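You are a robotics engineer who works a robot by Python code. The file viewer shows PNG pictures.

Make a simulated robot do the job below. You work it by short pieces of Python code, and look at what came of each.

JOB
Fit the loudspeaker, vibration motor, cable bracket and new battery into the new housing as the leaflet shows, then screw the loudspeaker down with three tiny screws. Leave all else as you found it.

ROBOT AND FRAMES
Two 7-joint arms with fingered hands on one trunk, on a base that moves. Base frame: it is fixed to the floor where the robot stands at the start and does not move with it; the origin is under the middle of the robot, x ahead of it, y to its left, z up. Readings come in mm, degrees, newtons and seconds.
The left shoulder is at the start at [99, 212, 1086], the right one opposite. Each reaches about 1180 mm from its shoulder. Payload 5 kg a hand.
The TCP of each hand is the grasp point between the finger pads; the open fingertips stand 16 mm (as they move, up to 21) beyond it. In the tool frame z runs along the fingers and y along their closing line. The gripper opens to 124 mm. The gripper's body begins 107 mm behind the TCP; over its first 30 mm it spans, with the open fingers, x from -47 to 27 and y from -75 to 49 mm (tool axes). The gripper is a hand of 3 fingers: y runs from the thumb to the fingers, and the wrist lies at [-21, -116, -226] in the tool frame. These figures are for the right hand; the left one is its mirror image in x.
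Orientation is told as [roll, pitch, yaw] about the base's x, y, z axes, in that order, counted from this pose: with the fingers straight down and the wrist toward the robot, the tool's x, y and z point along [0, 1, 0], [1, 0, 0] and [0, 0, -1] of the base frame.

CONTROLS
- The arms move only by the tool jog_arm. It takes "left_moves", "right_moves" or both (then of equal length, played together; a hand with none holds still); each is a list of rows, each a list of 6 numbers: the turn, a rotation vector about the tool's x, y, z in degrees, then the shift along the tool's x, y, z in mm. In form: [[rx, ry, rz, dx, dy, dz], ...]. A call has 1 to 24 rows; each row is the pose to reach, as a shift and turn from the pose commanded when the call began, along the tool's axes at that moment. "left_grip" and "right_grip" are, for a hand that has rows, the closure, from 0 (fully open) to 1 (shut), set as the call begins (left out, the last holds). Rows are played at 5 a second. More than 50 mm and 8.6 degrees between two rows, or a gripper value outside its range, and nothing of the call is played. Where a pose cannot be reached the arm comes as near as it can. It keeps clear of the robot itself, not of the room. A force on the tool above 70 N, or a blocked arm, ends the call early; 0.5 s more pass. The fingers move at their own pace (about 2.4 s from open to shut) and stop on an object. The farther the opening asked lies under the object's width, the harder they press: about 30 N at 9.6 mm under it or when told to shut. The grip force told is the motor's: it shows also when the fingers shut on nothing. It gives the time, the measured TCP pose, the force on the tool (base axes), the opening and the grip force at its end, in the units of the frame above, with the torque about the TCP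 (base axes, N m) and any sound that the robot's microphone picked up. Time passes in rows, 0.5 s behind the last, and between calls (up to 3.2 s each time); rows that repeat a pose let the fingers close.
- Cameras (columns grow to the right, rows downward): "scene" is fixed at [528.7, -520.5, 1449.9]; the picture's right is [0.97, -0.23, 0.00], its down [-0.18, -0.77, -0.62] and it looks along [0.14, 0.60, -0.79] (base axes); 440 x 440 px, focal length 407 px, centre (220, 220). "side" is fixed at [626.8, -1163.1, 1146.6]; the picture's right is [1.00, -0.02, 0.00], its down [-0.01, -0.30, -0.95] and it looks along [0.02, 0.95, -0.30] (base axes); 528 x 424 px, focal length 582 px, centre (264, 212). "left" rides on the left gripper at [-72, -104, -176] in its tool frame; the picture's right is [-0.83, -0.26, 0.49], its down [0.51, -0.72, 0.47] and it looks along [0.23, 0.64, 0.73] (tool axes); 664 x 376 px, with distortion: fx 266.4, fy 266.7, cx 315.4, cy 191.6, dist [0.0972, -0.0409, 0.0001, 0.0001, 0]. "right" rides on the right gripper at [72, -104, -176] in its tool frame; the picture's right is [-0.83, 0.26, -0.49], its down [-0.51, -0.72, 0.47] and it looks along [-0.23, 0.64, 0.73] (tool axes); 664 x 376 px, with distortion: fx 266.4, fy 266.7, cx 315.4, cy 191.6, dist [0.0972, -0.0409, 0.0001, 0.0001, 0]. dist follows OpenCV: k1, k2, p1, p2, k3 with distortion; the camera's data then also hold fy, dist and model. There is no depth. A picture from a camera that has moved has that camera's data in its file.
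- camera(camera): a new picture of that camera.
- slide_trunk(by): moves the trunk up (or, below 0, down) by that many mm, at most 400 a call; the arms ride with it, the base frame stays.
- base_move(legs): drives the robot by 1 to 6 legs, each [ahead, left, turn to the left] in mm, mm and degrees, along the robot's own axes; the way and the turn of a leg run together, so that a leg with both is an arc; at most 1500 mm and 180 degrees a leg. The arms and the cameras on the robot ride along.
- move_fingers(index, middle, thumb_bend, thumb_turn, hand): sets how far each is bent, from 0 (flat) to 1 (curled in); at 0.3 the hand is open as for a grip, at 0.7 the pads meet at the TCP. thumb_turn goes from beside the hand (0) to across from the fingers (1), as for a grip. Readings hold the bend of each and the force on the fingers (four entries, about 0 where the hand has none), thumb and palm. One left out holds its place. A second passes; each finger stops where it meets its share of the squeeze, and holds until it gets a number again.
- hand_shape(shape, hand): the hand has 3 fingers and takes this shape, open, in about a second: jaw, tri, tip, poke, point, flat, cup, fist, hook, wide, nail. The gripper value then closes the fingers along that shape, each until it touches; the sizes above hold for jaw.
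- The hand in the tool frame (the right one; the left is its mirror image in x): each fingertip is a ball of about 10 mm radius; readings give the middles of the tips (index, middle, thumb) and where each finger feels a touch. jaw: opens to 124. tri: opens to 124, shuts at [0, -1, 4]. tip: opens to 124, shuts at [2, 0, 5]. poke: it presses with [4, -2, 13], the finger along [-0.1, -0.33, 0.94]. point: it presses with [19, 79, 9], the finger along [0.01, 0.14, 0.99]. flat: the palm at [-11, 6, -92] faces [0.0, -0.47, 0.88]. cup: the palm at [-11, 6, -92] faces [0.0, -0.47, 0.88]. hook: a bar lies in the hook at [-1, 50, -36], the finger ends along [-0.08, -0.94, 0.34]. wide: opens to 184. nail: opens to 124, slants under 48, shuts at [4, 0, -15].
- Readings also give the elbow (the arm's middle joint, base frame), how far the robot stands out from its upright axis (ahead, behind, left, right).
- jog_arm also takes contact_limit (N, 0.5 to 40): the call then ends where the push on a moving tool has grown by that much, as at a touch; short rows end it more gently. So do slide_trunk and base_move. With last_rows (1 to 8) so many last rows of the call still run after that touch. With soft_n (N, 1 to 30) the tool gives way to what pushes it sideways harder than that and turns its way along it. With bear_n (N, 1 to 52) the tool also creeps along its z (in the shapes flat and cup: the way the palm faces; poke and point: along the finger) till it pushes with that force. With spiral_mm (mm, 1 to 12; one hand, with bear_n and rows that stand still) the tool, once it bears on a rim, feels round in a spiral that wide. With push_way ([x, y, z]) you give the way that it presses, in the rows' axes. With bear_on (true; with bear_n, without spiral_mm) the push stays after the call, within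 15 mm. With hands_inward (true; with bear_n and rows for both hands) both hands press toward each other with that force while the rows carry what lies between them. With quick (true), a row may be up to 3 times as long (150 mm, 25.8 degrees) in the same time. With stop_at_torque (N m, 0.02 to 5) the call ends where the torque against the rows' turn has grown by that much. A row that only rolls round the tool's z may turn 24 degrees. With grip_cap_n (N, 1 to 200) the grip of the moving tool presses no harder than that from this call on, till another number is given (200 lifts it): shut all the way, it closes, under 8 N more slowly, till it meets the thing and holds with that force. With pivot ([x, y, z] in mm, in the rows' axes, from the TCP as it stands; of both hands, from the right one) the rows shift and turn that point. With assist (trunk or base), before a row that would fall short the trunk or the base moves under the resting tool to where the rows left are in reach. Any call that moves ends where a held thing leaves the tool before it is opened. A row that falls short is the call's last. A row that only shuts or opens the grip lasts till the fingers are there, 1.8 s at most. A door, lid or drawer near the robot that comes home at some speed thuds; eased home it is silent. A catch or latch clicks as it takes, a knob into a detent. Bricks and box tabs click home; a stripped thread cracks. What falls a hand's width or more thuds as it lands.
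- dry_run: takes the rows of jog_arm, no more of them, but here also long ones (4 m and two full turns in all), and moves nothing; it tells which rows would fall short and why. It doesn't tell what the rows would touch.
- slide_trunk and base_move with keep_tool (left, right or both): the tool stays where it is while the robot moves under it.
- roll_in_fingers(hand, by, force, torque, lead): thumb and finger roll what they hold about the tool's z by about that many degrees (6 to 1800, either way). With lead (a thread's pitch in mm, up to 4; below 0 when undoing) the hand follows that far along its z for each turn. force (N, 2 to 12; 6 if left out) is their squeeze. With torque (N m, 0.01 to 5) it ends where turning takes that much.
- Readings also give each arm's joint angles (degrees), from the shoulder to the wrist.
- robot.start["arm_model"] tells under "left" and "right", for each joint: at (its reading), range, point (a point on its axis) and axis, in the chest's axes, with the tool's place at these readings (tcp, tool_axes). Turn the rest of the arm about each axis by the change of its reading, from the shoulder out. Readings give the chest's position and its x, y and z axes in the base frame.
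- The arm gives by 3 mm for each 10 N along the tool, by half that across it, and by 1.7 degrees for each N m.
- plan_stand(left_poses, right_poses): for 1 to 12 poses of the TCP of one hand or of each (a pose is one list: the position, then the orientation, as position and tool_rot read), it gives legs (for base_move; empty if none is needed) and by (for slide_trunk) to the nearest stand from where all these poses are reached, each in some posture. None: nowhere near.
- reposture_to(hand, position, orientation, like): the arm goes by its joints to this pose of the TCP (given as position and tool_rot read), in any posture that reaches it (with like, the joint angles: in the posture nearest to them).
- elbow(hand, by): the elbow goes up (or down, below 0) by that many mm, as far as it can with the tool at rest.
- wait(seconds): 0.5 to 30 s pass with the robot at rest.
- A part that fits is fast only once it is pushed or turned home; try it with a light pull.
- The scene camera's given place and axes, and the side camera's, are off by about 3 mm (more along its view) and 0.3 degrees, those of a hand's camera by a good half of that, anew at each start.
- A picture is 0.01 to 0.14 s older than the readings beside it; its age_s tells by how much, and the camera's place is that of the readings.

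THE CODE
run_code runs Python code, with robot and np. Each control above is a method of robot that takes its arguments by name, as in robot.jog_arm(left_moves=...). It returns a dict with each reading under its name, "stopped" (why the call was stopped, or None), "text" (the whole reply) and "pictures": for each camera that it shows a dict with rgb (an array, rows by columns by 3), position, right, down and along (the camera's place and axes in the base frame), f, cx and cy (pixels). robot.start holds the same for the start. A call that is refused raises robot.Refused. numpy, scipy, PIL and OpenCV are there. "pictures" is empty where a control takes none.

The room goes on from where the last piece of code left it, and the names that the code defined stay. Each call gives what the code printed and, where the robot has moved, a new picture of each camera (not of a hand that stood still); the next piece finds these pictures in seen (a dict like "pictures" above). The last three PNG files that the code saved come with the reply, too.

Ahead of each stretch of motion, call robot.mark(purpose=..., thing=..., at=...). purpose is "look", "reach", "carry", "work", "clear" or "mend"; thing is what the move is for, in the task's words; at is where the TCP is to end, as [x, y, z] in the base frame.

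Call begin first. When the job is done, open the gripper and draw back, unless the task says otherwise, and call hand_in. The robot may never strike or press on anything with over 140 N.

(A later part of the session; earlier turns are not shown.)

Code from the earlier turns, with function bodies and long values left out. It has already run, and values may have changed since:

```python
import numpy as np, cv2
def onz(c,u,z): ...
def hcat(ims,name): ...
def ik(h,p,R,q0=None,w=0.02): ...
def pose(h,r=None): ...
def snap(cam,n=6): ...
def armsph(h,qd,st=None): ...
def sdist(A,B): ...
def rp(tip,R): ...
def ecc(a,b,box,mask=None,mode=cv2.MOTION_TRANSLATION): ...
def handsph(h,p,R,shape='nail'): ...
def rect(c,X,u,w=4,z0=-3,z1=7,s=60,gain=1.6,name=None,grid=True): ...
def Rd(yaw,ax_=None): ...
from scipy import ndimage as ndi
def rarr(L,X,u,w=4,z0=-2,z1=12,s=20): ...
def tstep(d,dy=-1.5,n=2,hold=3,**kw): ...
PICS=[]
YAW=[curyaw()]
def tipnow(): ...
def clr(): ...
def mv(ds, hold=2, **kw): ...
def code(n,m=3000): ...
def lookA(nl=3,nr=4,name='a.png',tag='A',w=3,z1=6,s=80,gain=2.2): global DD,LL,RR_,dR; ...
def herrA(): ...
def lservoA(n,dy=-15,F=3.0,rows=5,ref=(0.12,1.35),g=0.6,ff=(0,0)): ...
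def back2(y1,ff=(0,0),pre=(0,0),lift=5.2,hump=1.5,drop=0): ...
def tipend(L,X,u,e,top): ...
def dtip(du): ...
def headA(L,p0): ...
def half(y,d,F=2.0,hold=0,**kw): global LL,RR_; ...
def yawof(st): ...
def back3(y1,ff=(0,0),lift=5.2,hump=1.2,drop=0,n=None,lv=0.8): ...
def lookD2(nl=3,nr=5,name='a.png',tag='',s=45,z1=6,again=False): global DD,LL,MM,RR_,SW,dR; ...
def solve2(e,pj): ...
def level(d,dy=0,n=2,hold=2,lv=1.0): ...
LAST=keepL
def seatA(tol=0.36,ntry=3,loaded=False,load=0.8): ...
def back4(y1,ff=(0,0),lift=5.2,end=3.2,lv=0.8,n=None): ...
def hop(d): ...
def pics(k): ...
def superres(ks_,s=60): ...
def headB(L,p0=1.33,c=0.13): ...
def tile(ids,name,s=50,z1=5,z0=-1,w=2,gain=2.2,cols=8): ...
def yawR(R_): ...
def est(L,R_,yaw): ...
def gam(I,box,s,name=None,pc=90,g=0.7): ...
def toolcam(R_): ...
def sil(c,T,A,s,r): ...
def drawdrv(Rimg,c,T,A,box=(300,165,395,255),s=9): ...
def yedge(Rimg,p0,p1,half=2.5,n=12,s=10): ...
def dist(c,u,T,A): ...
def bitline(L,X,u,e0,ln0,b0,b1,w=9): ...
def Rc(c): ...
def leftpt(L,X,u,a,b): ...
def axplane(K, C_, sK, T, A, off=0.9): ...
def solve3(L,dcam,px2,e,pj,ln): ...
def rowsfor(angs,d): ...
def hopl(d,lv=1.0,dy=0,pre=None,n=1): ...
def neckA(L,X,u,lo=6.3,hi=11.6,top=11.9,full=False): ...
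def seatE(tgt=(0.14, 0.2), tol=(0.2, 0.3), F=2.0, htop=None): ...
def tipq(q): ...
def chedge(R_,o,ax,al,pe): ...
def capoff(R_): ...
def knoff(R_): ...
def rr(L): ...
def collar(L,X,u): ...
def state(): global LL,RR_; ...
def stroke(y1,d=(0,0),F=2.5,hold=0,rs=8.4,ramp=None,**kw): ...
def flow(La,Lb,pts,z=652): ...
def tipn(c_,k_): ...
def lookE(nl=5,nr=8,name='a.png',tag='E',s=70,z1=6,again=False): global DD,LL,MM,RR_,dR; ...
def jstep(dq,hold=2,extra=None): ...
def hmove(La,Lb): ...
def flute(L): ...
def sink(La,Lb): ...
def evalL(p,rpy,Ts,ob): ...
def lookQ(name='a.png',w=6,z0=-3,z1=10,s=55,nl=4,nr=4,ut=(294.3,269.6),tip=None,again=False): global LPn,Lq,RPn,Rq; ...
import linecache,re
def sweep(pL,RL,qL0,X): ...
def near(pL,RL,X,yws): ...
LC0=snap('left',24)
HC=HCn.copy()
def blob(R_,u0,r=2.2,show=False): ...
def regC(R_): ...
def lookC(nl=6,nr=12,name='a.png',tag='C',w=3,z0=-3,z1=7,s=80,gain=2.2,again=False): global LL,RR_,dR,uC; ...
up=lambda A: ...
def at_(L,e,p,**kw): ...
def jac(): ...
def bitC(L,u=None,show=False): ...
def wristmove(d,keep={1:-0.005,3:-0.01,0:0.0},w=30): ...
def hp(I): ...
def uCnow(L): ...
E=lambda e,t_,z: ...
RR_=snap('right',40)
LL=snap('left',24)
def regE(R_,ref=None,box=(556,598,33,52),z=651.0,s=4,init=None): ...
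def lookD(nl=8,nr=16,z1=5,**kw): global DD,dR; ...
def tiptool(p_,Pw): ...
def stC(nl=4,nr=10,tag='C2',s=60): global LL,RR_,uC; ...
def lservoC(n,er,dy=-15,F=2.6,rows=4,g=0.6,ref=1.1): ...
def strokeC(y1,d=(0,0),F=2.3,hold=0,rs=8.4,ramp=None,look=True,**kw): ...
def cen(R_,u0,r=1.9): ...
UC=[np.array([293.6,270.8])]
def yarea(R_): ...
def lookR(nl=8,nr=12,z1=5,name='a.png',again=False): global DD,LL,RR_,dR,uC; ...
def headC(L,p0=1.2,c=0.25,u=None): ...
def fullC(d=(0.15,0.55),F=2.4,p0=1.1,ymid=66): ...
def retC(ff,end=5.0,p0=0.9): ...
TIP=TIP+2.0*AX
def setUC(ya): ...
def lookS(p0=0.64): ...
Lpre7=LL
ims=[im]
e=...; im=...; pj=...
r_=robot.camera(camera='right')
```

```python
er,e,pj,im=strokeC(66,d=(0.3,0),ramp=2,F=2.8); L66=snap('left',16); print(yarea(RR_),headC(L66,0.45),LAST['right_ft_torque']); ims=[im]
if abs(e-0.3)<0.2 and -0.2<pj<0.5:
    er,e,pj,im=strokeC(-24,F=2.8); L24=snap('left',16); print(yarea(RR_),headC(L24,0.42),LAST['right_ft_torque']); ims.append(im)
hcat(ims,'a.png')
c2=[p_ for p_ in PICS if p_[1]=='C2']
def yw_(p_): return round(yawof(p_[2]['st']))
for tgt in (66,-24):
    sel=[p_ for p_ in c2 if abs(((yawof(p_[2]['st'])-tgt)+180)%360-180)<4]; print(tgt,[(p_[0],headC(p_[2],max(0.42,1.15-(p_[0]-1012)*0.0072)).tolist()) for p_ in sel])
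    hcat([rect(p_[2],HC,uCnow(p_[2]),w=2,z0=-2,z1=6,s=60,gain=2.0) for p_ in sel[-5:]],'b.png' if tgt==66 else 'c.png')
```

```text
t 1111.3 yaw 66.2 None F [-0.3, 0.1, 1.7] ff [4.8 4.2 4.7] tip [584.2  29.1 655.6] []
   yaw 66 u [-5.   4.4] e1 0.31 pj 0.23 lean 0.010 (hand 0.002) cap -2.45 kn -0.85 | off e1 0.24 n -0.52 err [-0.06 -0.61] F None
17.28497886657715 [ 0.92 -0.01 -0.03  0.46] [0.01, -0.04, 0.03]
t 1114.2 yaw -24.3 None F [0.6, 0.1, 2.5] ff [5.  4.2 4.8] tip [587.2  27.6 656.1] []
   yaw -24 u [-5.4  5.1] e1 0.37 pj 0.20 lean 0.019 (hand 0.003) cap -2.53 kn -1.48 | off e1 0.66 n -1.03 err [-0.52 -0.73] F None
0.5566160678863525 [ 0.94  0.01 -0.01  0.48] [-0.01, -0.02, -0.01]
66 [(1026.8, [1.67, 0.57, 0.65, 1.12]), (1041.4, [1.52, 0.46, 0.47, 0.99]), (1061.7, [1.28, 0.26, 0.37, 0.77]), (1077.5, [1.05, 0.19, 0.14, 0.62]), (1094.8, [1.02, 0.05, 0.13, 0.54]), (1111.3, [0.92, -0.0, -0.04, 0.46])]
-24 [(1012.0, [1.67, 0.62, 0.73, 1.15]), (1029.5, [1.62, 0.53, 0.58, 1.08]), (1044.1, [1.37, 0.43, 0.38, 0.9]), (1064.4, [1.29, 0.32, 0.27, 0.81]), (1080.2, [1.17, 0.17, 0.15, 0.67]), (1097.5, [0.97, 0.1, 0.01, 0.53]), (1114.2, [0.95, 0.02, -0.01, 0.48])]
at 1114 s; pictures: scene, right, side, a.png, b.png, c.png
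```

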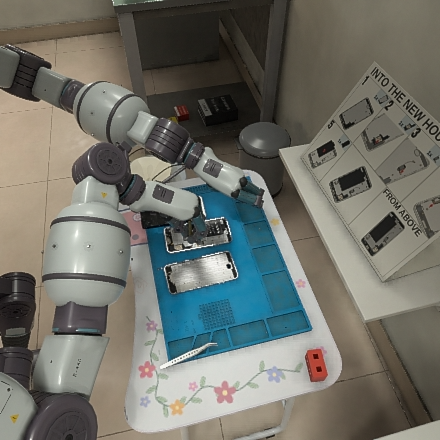

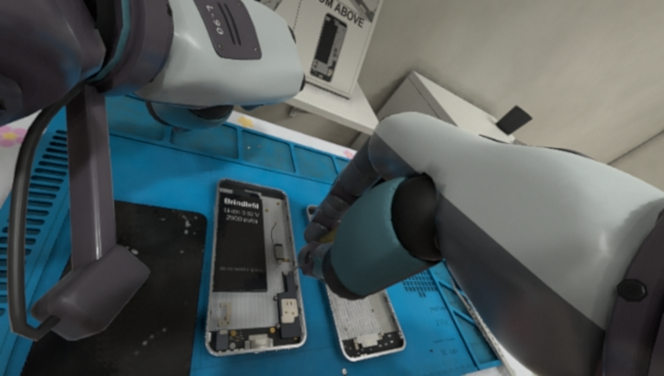

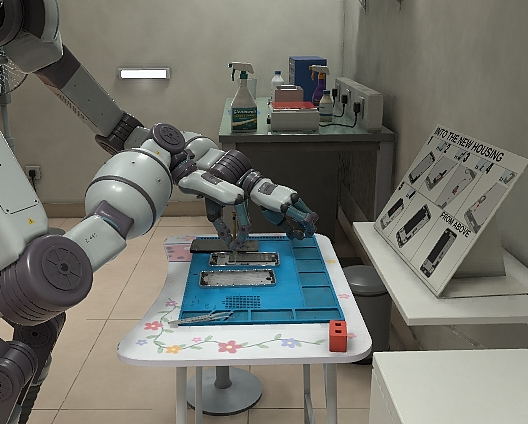

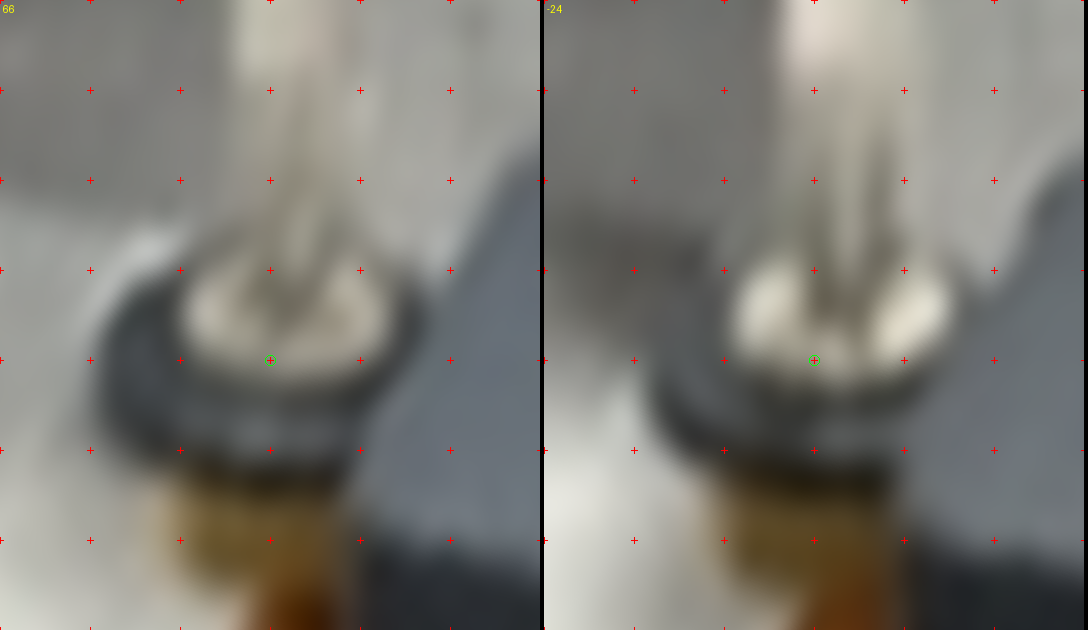

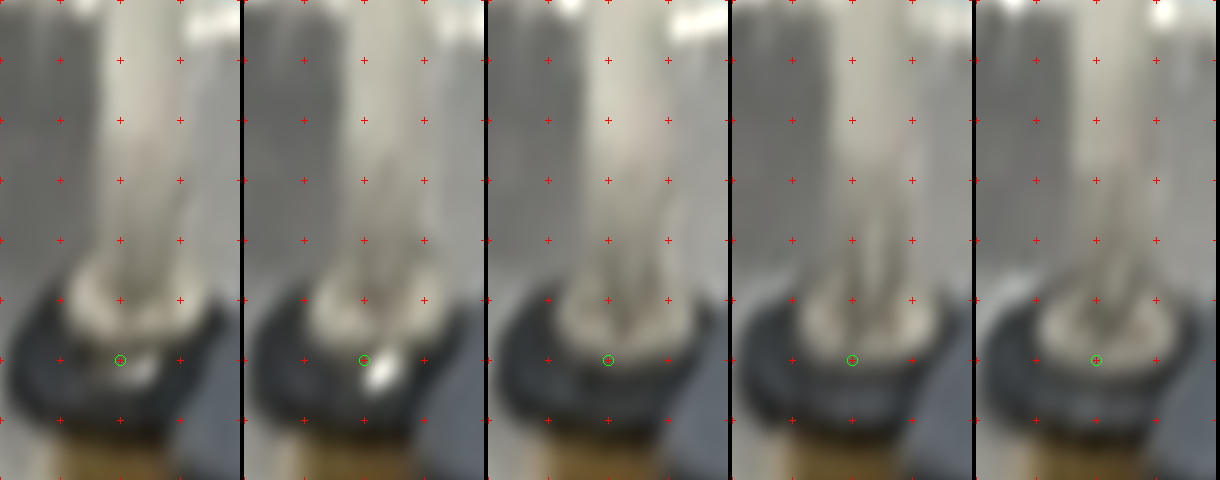

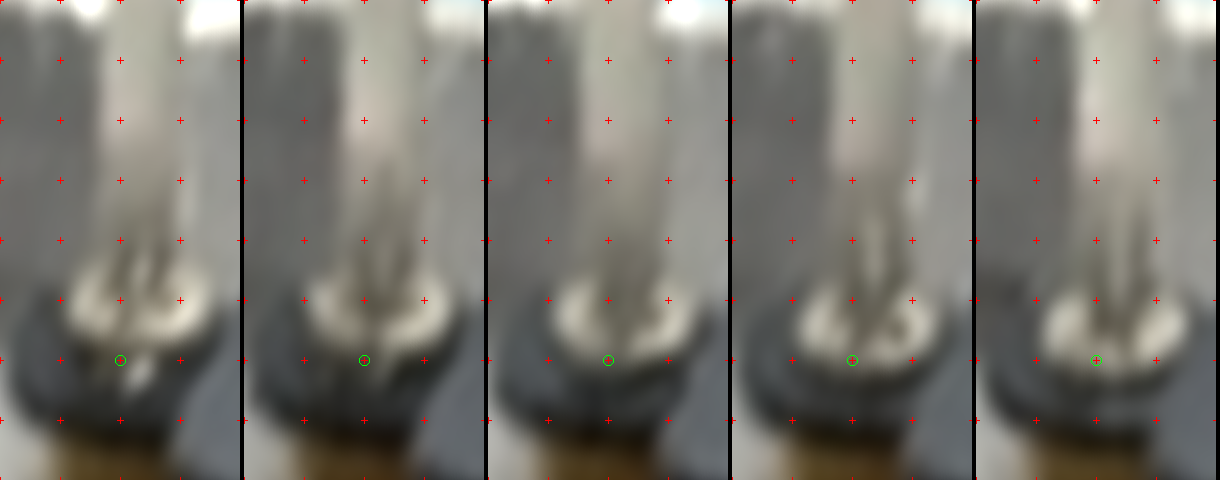

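```python
def hpose(L):
    out=[]
    for box,z in (((625,44,660,66),650.5),((435,165,500,240),653.5),((408,215,440,256),656.0)):
        u0=np.array([(box[0]+box[2])/2,(box[1]+box[3])/2.]); du=ecc(LC0,L,box)[0]; out.append((onz(LC0,u0,z)[:2],(onz(LC0,u0+du,z)-onz(LC0,u0,z))[:2]))
    A=[];y=[]
    for P_,d_ in out: r_=P_-HC[:2]; A+=[[1,0,-r_[1]],[0,1,r_[0]]]; y+=list(d_)
    k=np.linalg.lstsq(np.array(A),np.array(y),rcond=None)[0]; return np.round([k[0],k[1],np.degrees(k[2])],2)
for p_ in PICS:
    if p_[1]=='C2' and p_[0]>1004: print(p_[0],round(yawof(p_[2]['st'])),hpose(p_[2]),p_[2]['st']['right_ft_torque'][2])
```

```text
1005.4 163 [1.34 0.13 0.75] 0.03
1007.3 121 [1.37 0.23 0.77] -0.02
1009.4 54 [0.96 0.33 0.58] 0.01
1012.0 -24 [ 1.18 -0.09  0.6 ] 0.02
1021.3 -119 [ 1.43 -0.32  0.82] 0.01
1023.5 180 [1.31 0.43 0.77] 0.02
1026.8 63 [1.09 0.35 0.63] 0.0
1029.5 -24 [ 1.25 -0.1   0.6 ] -0.01
1041.4 66 [1.18 0.59 0.69] -0.01
1044.1 -25 [ 1.2  -0.12  0.59] 0.0
1057.0 -119 [ 1.05 -0.19  0.83] 0.01
1061.7 65 [1.09 0.45 0.63] -0.01
1064.4 -24 [ 1.22 -0.05  0.6 ] 0.0
1077.5 66 [1.15 0.6  0.66] -0.02
1080.2 -24 [ 1.12 -0.15  0.56] 0.0
1090.0 -119 [ 1.19 -0.13  0.77] 0.0
1094.8 66 [1.1  0.34 0.62] -0.01
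1097.5 -24 [ 1.17 -0.04  0.58] -0.01
1105.5 -119 [ 1.11 -0.02  0.71] 0.01
1108.3 156 [1.11 0.32 0.72] 0.02
1111.3 66 [0.96 0.2  0.61] 0.03
1114.2 -24 [1.04 0.38 0.64] -0.01
at 1114 s; pictures: none, as the robot has not moved
```

```python
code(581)
def sinkC(La,Lb):
    A,a,b=rarr(La,HC,uCnow(La),w=3,z0=-4,z1=3,s=20); Bq=rarr(Lb,HC,uCnow(Lb),w=3,z0=-4,z1=3,s=20)[0]; out=[]
    def prof(I,lo,hi): return np.gradient(ndi.gaussian_filter1d(np.log(I[...,0][:,(a>lo)&(a<hi)].mean(1).clip(0)+10),1.5))
    def sh(pa,pb,lo,hi):
        m=(b>lo)&(b<hi); ss=np.arange(-0.35,0.351,0.005); c=[np.corrcoef(pa[m],np.interp(b[m]+s_,b[::-1],pb[::-1]))[0,1] for s_ in ss]; return ss[np.argmax(c)]
    hd=[sh(prof(A,lo,hi),prof(Bq,lo,hi),-0.6,0.7) for lo,hi in ((-0.6,-0.1),(-0.1,0.6),(0.6,1.0))]; lg=[sh(prof(A,lo,hi),prof(Bq,lo,hi),-2.0,-0.7) for lo,hi in ((-1.7,-0.9),(-0.9,0.5))]
    return np.round(hd,2),np.round(lg,2),round(np.mean(hd)-np.mean(lg),3)
for tgt in (66,-24):
    sel=[p_ for p_ in c2 if abs(((yawof(p_[2]['st'])-tgt)+180)%360-180)<4][-4:]
    for pa,pb in zip(sel,sel[1:]): print(tgt,pa[0],pb[0],sinkC(pa[2],pb[2]))
print(sinkC(sel[-2][2],L24))
SL=armsph('left',np.array(LAST['left_joint angles']))+handsph('left',*pose('left')); q=np.array(LAST['right_joint angles']); print(q)
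for y in (-24,-34,-44,-54,-69):
    R=Rd(y); pp=tipnow()-R@TIP; q,ee=ik('right',pp,R,q); SR=armsph('right',q)+handsph('right',pp,R); D=sdist(SL,SR); i,j=np.unravel_index(D.argmin(),D.shape); print(y,round(ee,1),q.round(),round(D.min()),i,j)
print(LAST["right joints allow a turn about the tool's z of"])
```

```text
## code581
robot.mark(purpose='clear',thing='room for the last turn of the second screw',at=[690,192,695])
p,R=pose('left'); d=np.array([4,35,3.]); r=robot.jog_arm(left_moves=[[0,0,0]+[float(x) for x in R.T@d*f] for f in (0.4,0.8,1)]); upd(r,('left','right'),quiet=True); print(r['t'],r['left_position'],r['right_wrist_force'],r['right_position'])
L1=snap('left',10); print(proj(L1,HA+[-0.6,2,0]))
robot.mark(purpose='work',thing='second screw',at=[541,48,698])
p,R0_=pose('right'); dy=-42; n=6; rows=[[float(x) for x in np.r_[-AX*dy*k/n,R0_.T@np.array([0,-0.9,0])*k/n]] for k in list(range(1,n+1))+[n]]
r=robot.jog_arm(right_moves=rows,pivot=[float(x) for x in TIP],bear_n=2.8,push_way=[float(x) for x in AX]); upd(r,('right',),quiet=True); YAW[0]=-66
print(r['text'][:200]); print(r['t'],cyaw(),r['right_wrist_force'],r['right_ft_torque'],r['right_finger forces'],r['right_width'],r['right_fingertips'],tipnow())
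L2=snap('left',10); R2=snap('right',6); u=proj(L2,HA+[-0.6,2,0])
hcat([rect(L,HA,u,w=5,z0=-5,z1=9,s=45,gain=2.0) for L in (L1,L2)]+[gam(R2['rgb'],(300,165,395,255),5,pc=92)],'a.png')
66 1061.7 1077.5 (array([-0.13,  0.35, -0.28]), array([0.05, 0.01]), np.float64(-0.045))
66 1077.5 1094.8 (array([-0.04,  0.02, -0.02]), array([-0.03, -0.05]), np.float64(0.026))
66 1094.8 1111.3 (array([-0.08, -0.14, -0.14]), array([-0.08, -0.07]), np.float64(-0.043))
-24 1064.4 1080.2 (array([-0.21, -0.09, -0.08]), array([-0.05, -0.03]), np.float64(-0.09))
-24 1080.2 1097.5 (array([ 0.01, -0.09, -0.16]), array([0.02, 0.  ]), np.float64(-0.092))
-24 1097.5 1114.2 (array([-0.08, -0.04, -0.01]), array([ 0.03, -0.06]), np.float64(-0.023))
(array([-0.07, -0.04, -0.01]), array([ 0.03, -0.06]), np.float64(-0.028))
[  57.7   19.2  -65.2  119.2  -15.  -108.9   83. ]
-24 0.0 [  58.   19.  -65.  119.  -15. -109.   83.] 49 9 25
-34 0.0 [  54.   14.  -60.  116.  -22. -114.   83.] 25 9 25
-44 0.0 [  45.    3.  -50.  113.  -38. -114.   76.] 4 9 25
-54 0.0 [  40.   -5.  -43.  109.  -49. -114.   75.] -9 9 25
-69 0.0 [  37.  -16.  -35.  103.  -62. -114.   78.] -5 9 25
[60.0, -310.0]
at 1114 s; pictures: none, as the robot has not moved
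```

```python
retC((-0.6,0.15),end=5.2,p0=0.47); Lpre8=snap('left',30)
hcat([rect(L,HC,uCnow(L),w=2,z0=-2,z1=2,s=140,gain=2.0,grid=False) for L in (Lpre7,Lpre8)],'b.png'); print(sinkC(Lpre7,Lpre8))
```

```text
BACK t 1119.4 yaw 246.3 lean [ 0. -0.] None ff [4.1 3.3 3.8] tip [585.5  28.9 660.1] elbow [557.7, -202.6, 1115.2] []
   u [-5.1  3.8] cc 0.87 rot -0.87 lean 0.019 cap -0.09 kn -1.38 ya 12.7 [113.9, 2.7, -116.5, 85.1, 97.4, -107.9, -161.4]
   e1 -0.14 proj 3.31 | t -0.77 h 3.53 xy [ 0.33 -0.7 ] res [ 0.66 -0.68] px/mm [0.58 0.57]
head px [289.64 275.73] [289.72 275.61] [0.95 0.13 0.05 0.54]
   e1 -0.14 proj 3.31 | t -0.77 h 3.53 xy [ 0.33 -0.7 ] res [ 0.66 -0.68] px/mm [0.58 0.57]
   e1 -0.14 proj 3.31 | t -0.80 h 3.50 xy [ 0.34 -0.73] res [ 0.75 -0.78] px/mm [0.58 0.57]
(array([ 0.05, -0.06, -0.02]), array([ 0.02, -0.06]), np.float64(0.008))
at 1119 s; pictures: scene, right, side, a.png, b.png
```

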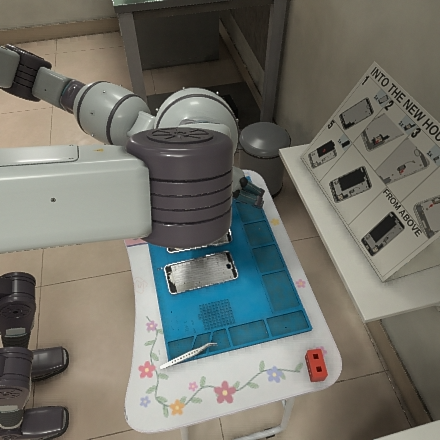

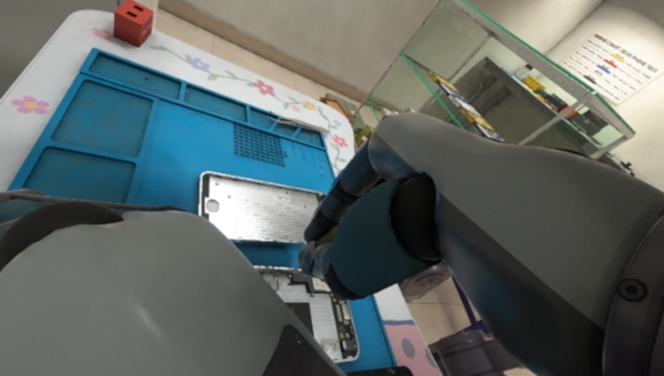

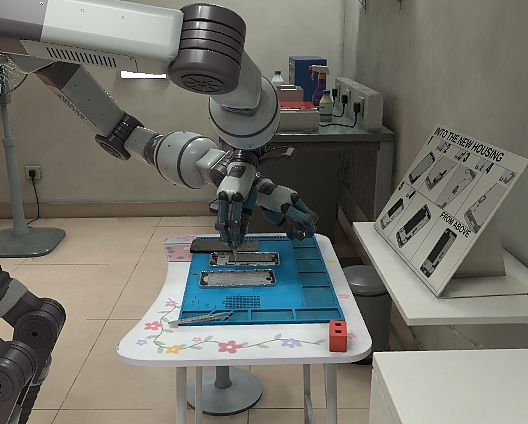

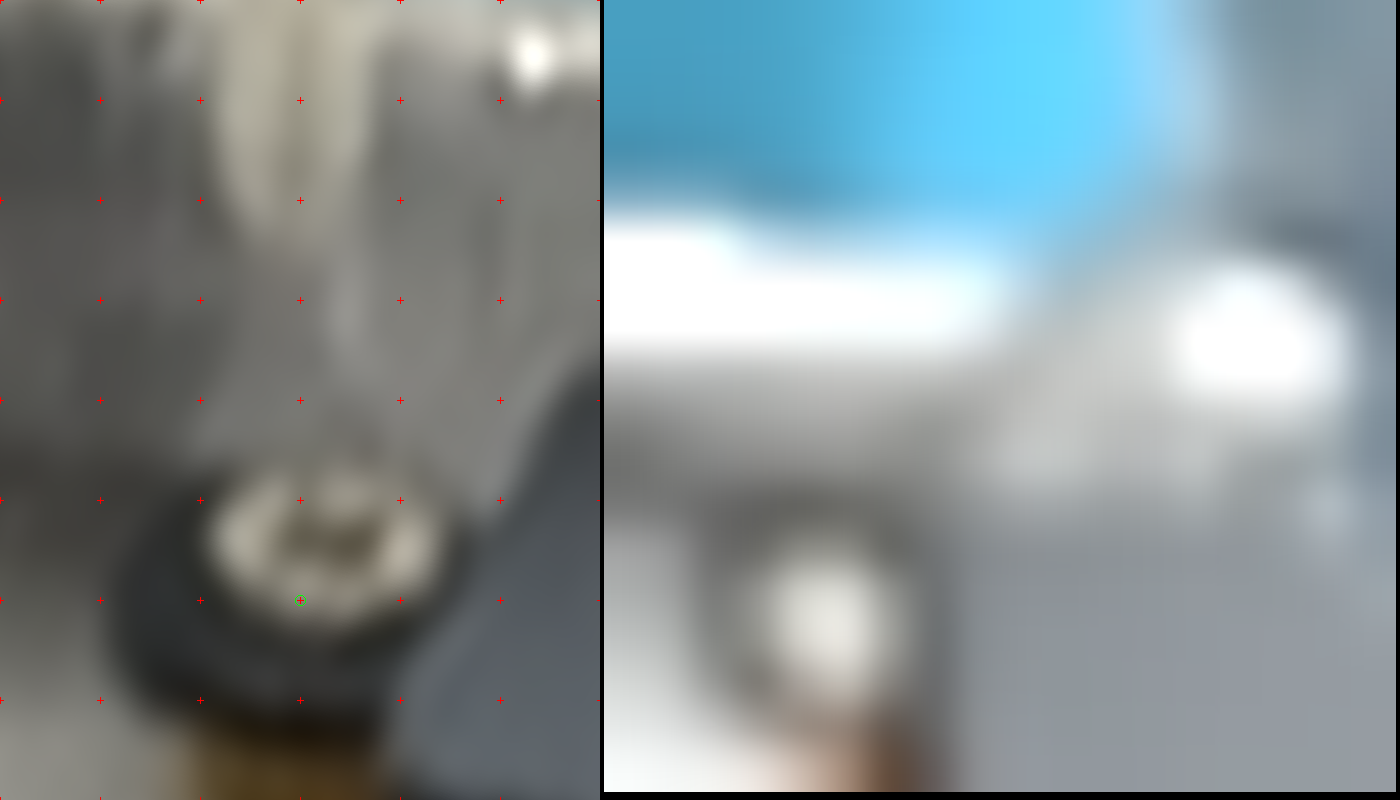

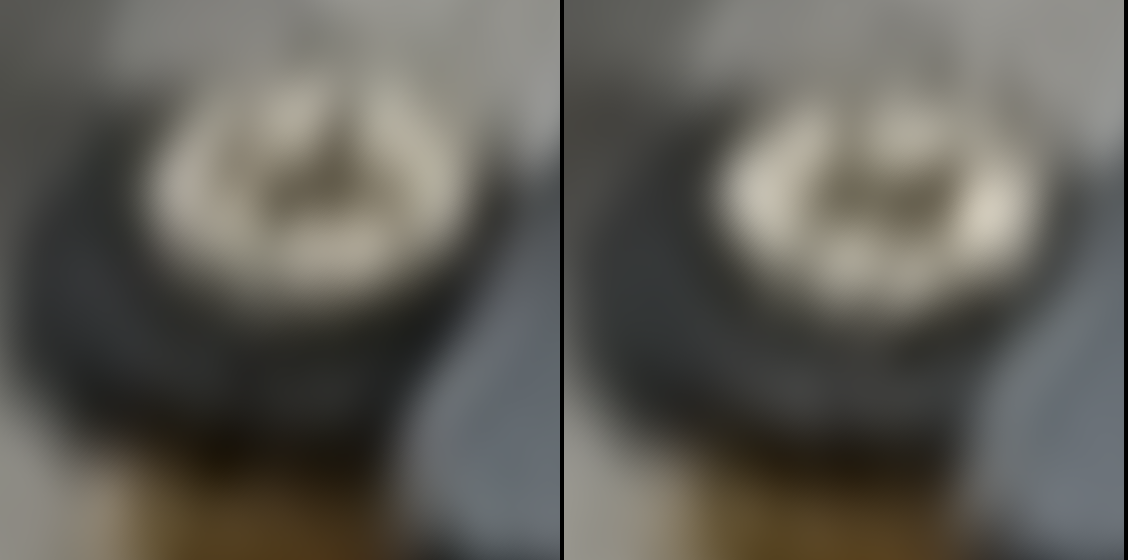

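```python
UC[0]=np.array([290.3,273.5])
robot.mark(purpose='reach',thing='third tiny screw (set the bit in its recess)',at=[float(x) for x in pose('right')[0]+E(0.35,0.85,-3.0)])
r=mv([E(0.12,0.4,-0.7),E(0.25,0.75,-1.4)],hold=3); D=lookS(0.5)
```

```text
t 1120.5 None F [-0.16, 0.08, 0.16] ff [4.  3.2 3.9] tip [584.8  29.5 658.2] []
   u [-5.5  4.1] cc 0.85 rot -0.43 lean 0.021 cap 0.01 kn -1.20 ya 11.1 [113.7, 2.6, -116.5, 84.9, 97.3, -107.9, -161.3]
   e1 0.42 proj 1.12 | t 0.69 h 1.88 xy [-0.59  0.56] res [ 0.12 -0.13] px/mm [0.57 0.56]
   head px [289.04 273.15] [289.21 273.49]
   e1 0.42 proj 1.12 | t 1.07 h 2.15 xy [-0.69  0.92] res [ 0.02 -0.02] px/mm [0.57 0.56]
at 1121 s; pictures: scene, side, a.png
```

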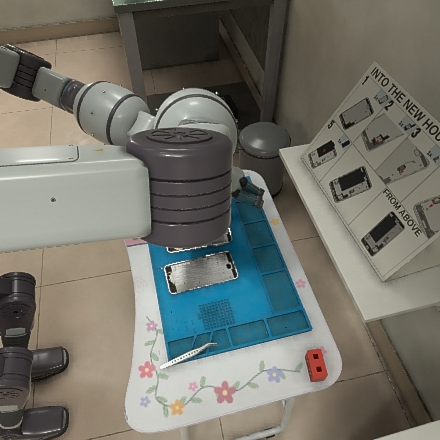

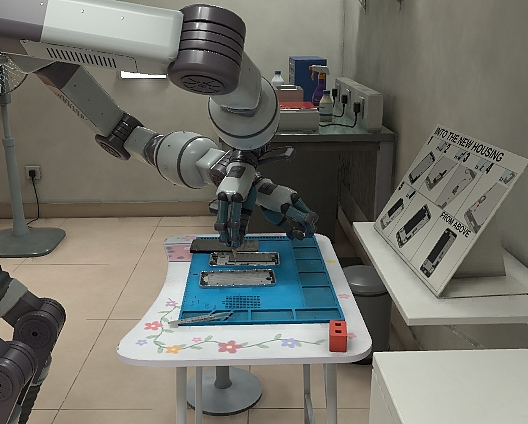

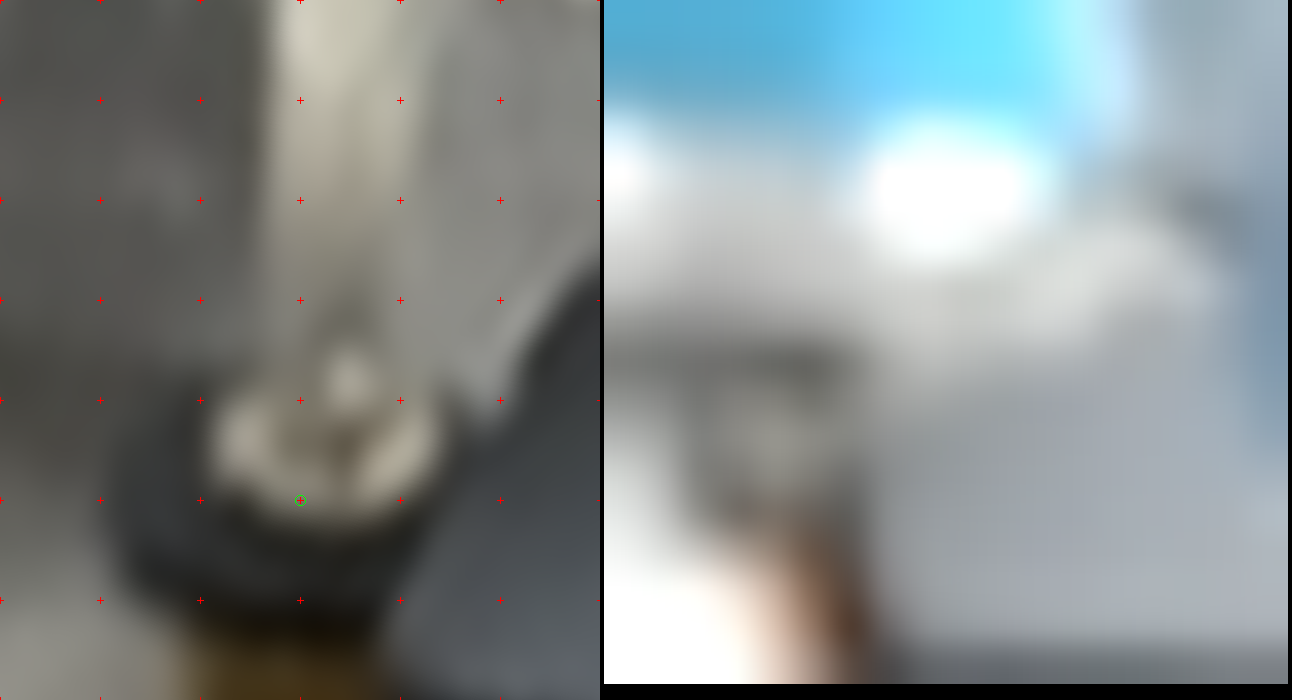

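```python
r=mv([E(-0.05,-0.15,-0.35),E(-0.1,-0.3,-0.7)],hold=3); D=lookS(0.5)
```

```text
t 1121.6 None F [-0.12, -0.02, -0.5] ff [4.1 3.3 3.9] tip [585.9  29.7 656.7] []
   u [-5.6  4.1] cc 0.85 rot -0.6 lean 0.023 cap 0.17 kn -1.12 ya 7.9 [113.6, 2.6, -116.5, 84.8, 97.2, -107.8, -161.3]
   e1 0.34 proj 0.16 | t 0.86 h 0.82 xy [-0.55  0.75] res [ 0.18 -0.18] px/mm [0.58 0.56]
   head px [289.44 273.43] [289.65 272.87]
   e1 0.34 proj 0.16 | t 0.61 h 0.64 xy [-0.49  0.5 ] res [ 0.56 -0.58] px/mm [0.58 0.56]
at 1122 s; pictures: scene, side, a.png
```

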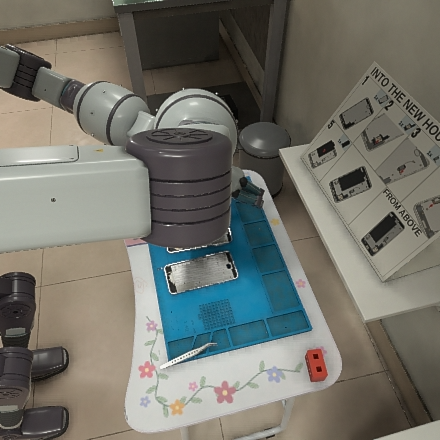

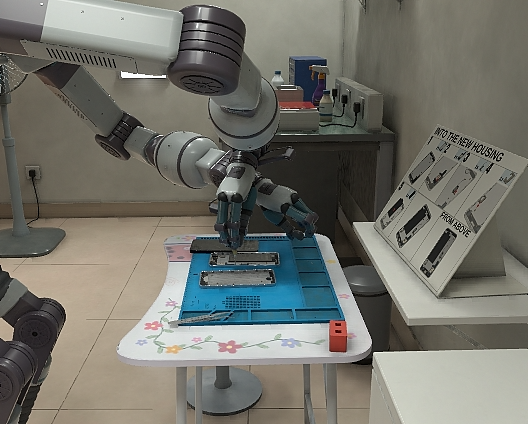

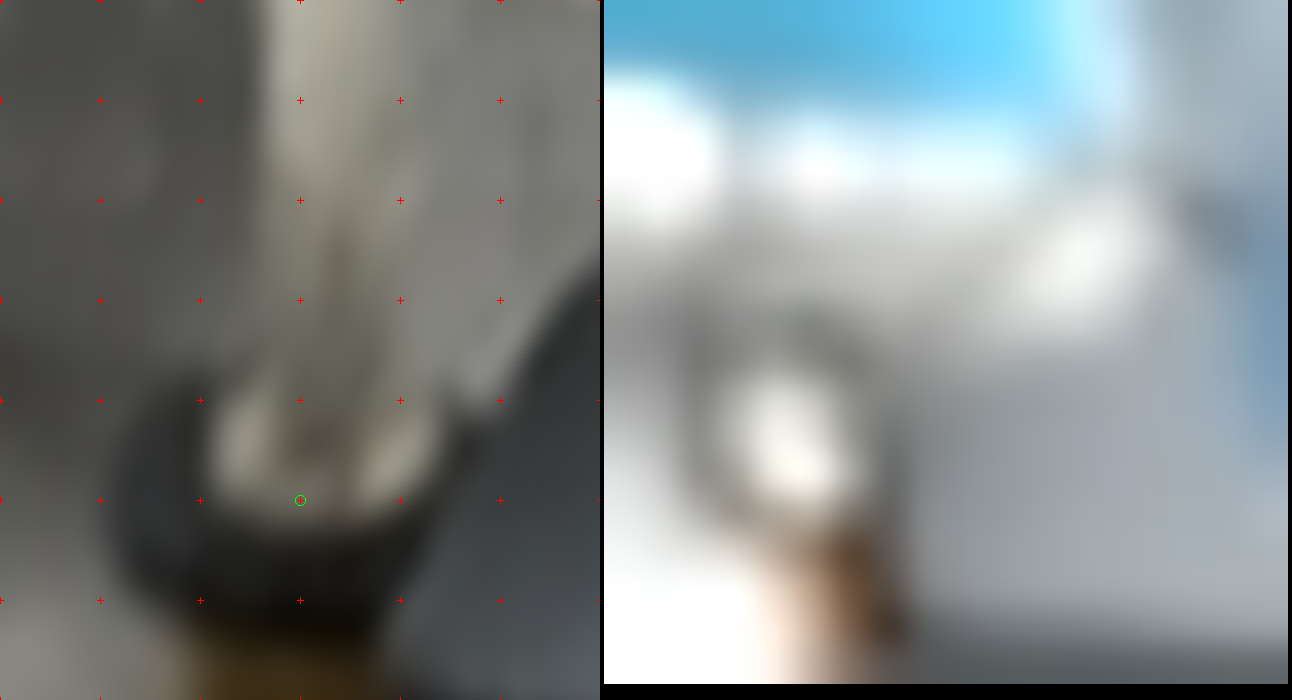

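```python
r=mv([E(-0.04,-0.2,-0.12),E(-0.08,-0.4,-0.25)],hold=3); im=lookR()
```

```text
t 1122.7 None F [0.28, -0.5, -0.03] ff [4.1 3.3 4. ] tip [585.4  28.3 658.1] []
   u [-5.6  4. ] cc 0.86 rot -0.86 lean 0.029 cap -0.60 kn -1.25 ya 15.0 [113.6, 2.7, -116.5, 85.0, 97.2, -107.8, -161.3]
   e1 0.57 proj 0.52 | t 0.02 h 0.65 xy [-0.56 -0.13] res [ 0.29 -0.3 ] px/mm [0.58 0.56]
at 1123 s; pictures: scene, side, a.png
```

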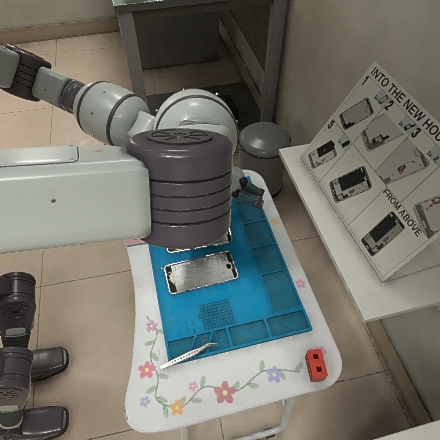

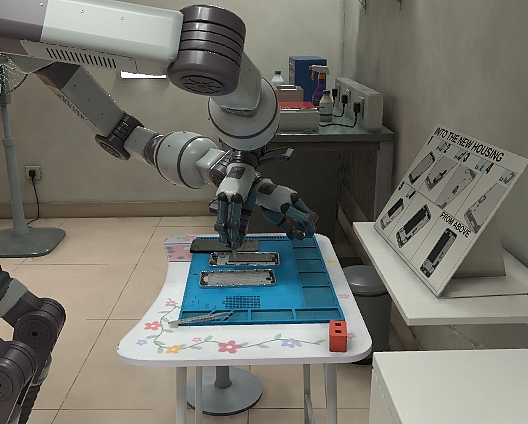

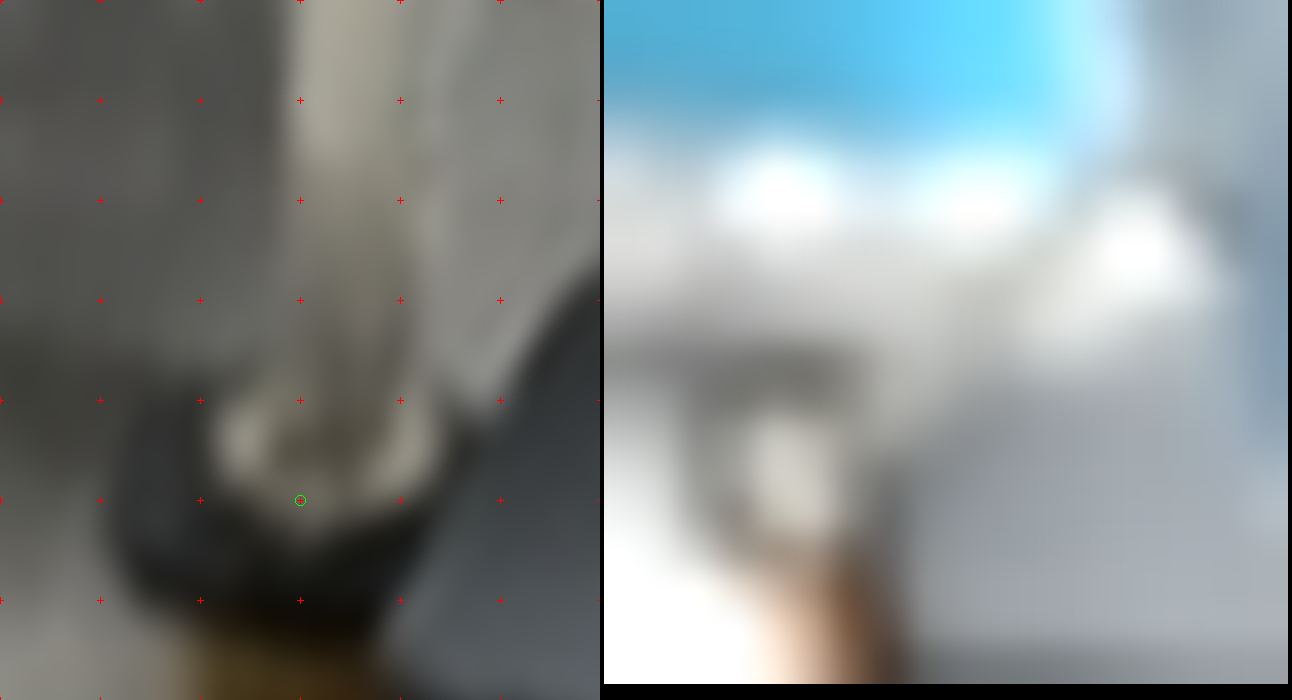

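```python
r=mv([E(-0.3,0.03,-0.12),E(-0.6,0.06,-0.25)],hold=3); im=lookR()
```

```text
t 1123.8 None F [-0.22, 0.1, -0.24] ff [4.1 3.5 3.9] tip [586.6  30.1 656.7] []
   u [-5.6  4.3] cc 0.87 rot 0.43 lean 0.008 cap -0.17 kn -1.32 ya 9.2 [113.6, 2.6, -116.5, 84.7, 97.2, -107.9, -161.4]
   e1 0.03 proj 0.43 | t -0.04 h 0.50 xy [-0.01 -0.05] res [ 0.08 -0.08] px/mm [0.58 0.56]
at 1124 s; pictures: scene, side, a.png
```

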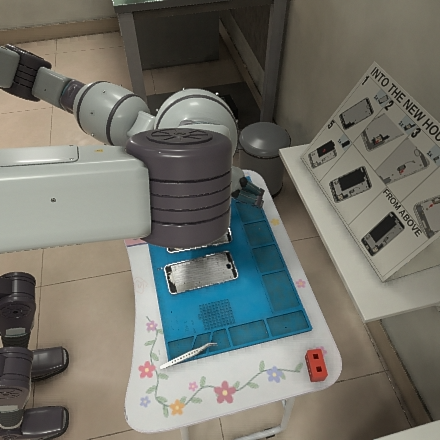

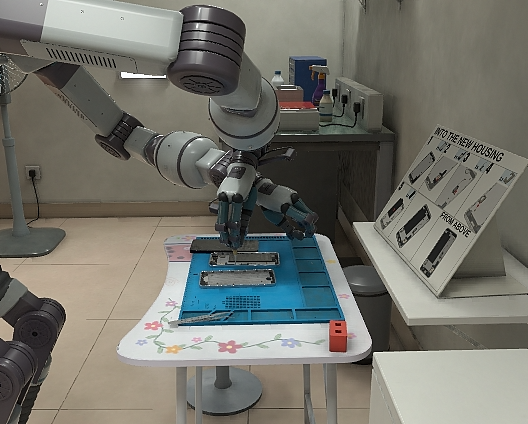

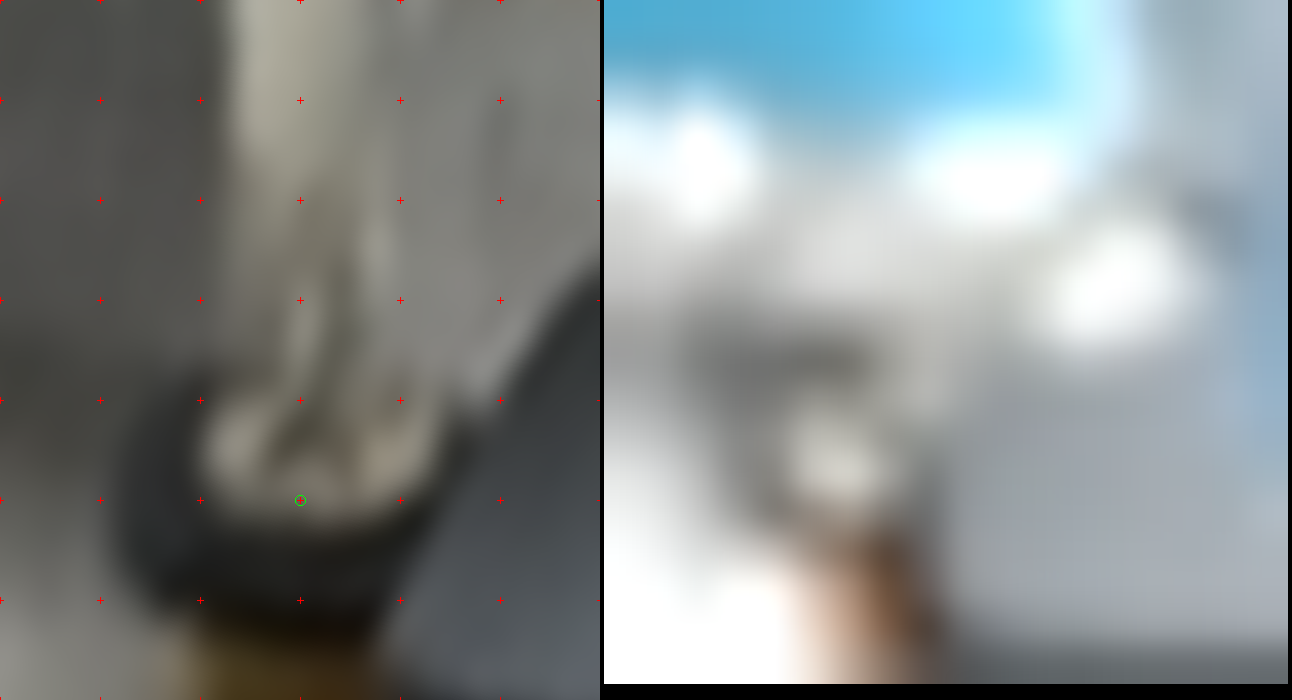

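```python
r=mv([E(0.08,0,-0.5),E(0.2,0,-1.0)],hold=2); im=lookR()
```

```text
t 1124.7 None F [0.01, 0.49, 1.46] ff [4.2 3.4 4. ] tip [586.6  30.  656.2] []
   u [-5.6  4.5] cc 0.94 rot 0.54 lean 0.005 cap -0.30 kn -1.11 ya 13.0 [113.5, 2.6, -116.5, 84.6, 97.1, -107.9, -161.5]
   e1 0.19 proj 0.19 | t 0.09 h 0.30 xy [-0.2   0.04] res [-0.06  0.06] px/mm [0.58 0.56]
at 1125 s; pictures: scene, side, a.png
```

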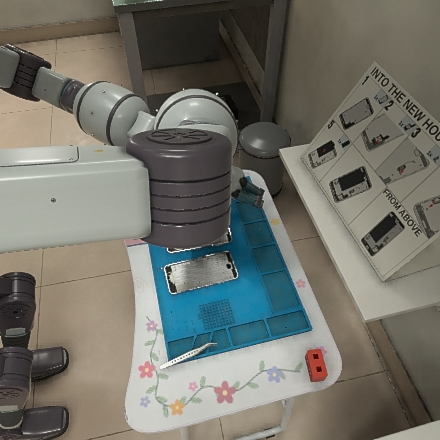

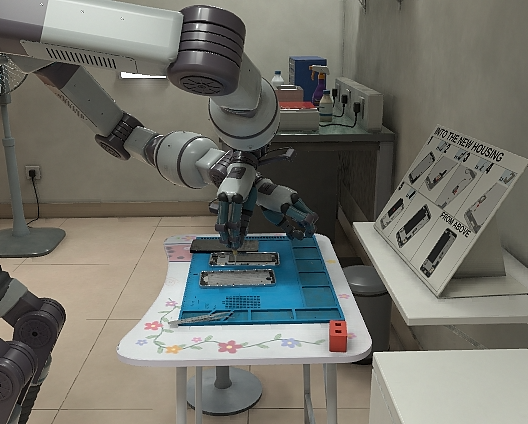

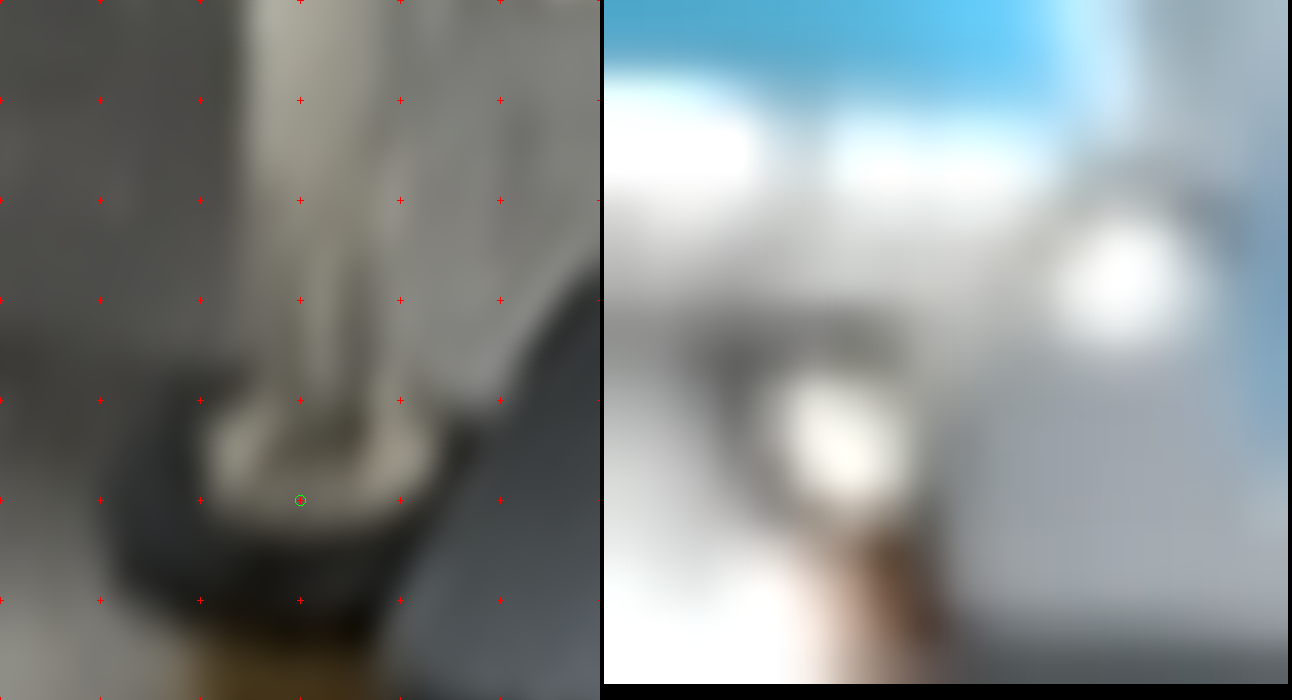

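```python
robot.mark(purpose='work',thing='third tiny screw (snug it tight)',at=[float(x) for x in rp(tipnow(),Rd(111))])
L0_=snap('left',12)
er,e,pj,im=strokeC(201,d=(-0.2,0.4),ramp=2,F=4.5,rs=6,hold=2); L1_=snap('left',12); print(yarea(RR_),headC(L1_,0.45),LAST['right_ft_torque'],hpose(L1_)); print(LAST['text'][:200])
hcat([rect(L,HC,uCnow(L),w=2,z0=-2,z1=4,s=120,gain=2.0,grid=False) for L in (L0_,L1_)],'a.png')
```

```text
t 1127.0 yaw 201.0 None F [-0.37, -0.15, 5.0] ff [4.8 3.7 4.8] tip [585.2  31.1 656.7] []
   yaw 201 u [-5.9  4.5] e1 0.21 pj 0.08 lean 0.017 (hand -0.003) cap -2.50 kn -1.54 | off e1 0.39 n -0.58 err [-0.54  0.58] F [-0.37, -0.15, 5.0]
0.0 [ 0.82 -0.16 -0.08  0.33] [0.02, -0.04, 0.03] [ 1.14 -0.09  0.69]
t: 1127.0
left_position: [754.6, 100.7, 691.2]
left_tool_rot: [32.0, -26.6, -61.3]
left_wrist_force: [-1.1, 0.6, -0.1]
left_mean force: [-0.3, 0.34, 0.27]
left_ft_torque: [-0.02, -0.01, 0.01]
left_wid
at 1127 s; pictures: scene, right, side, a.png
```

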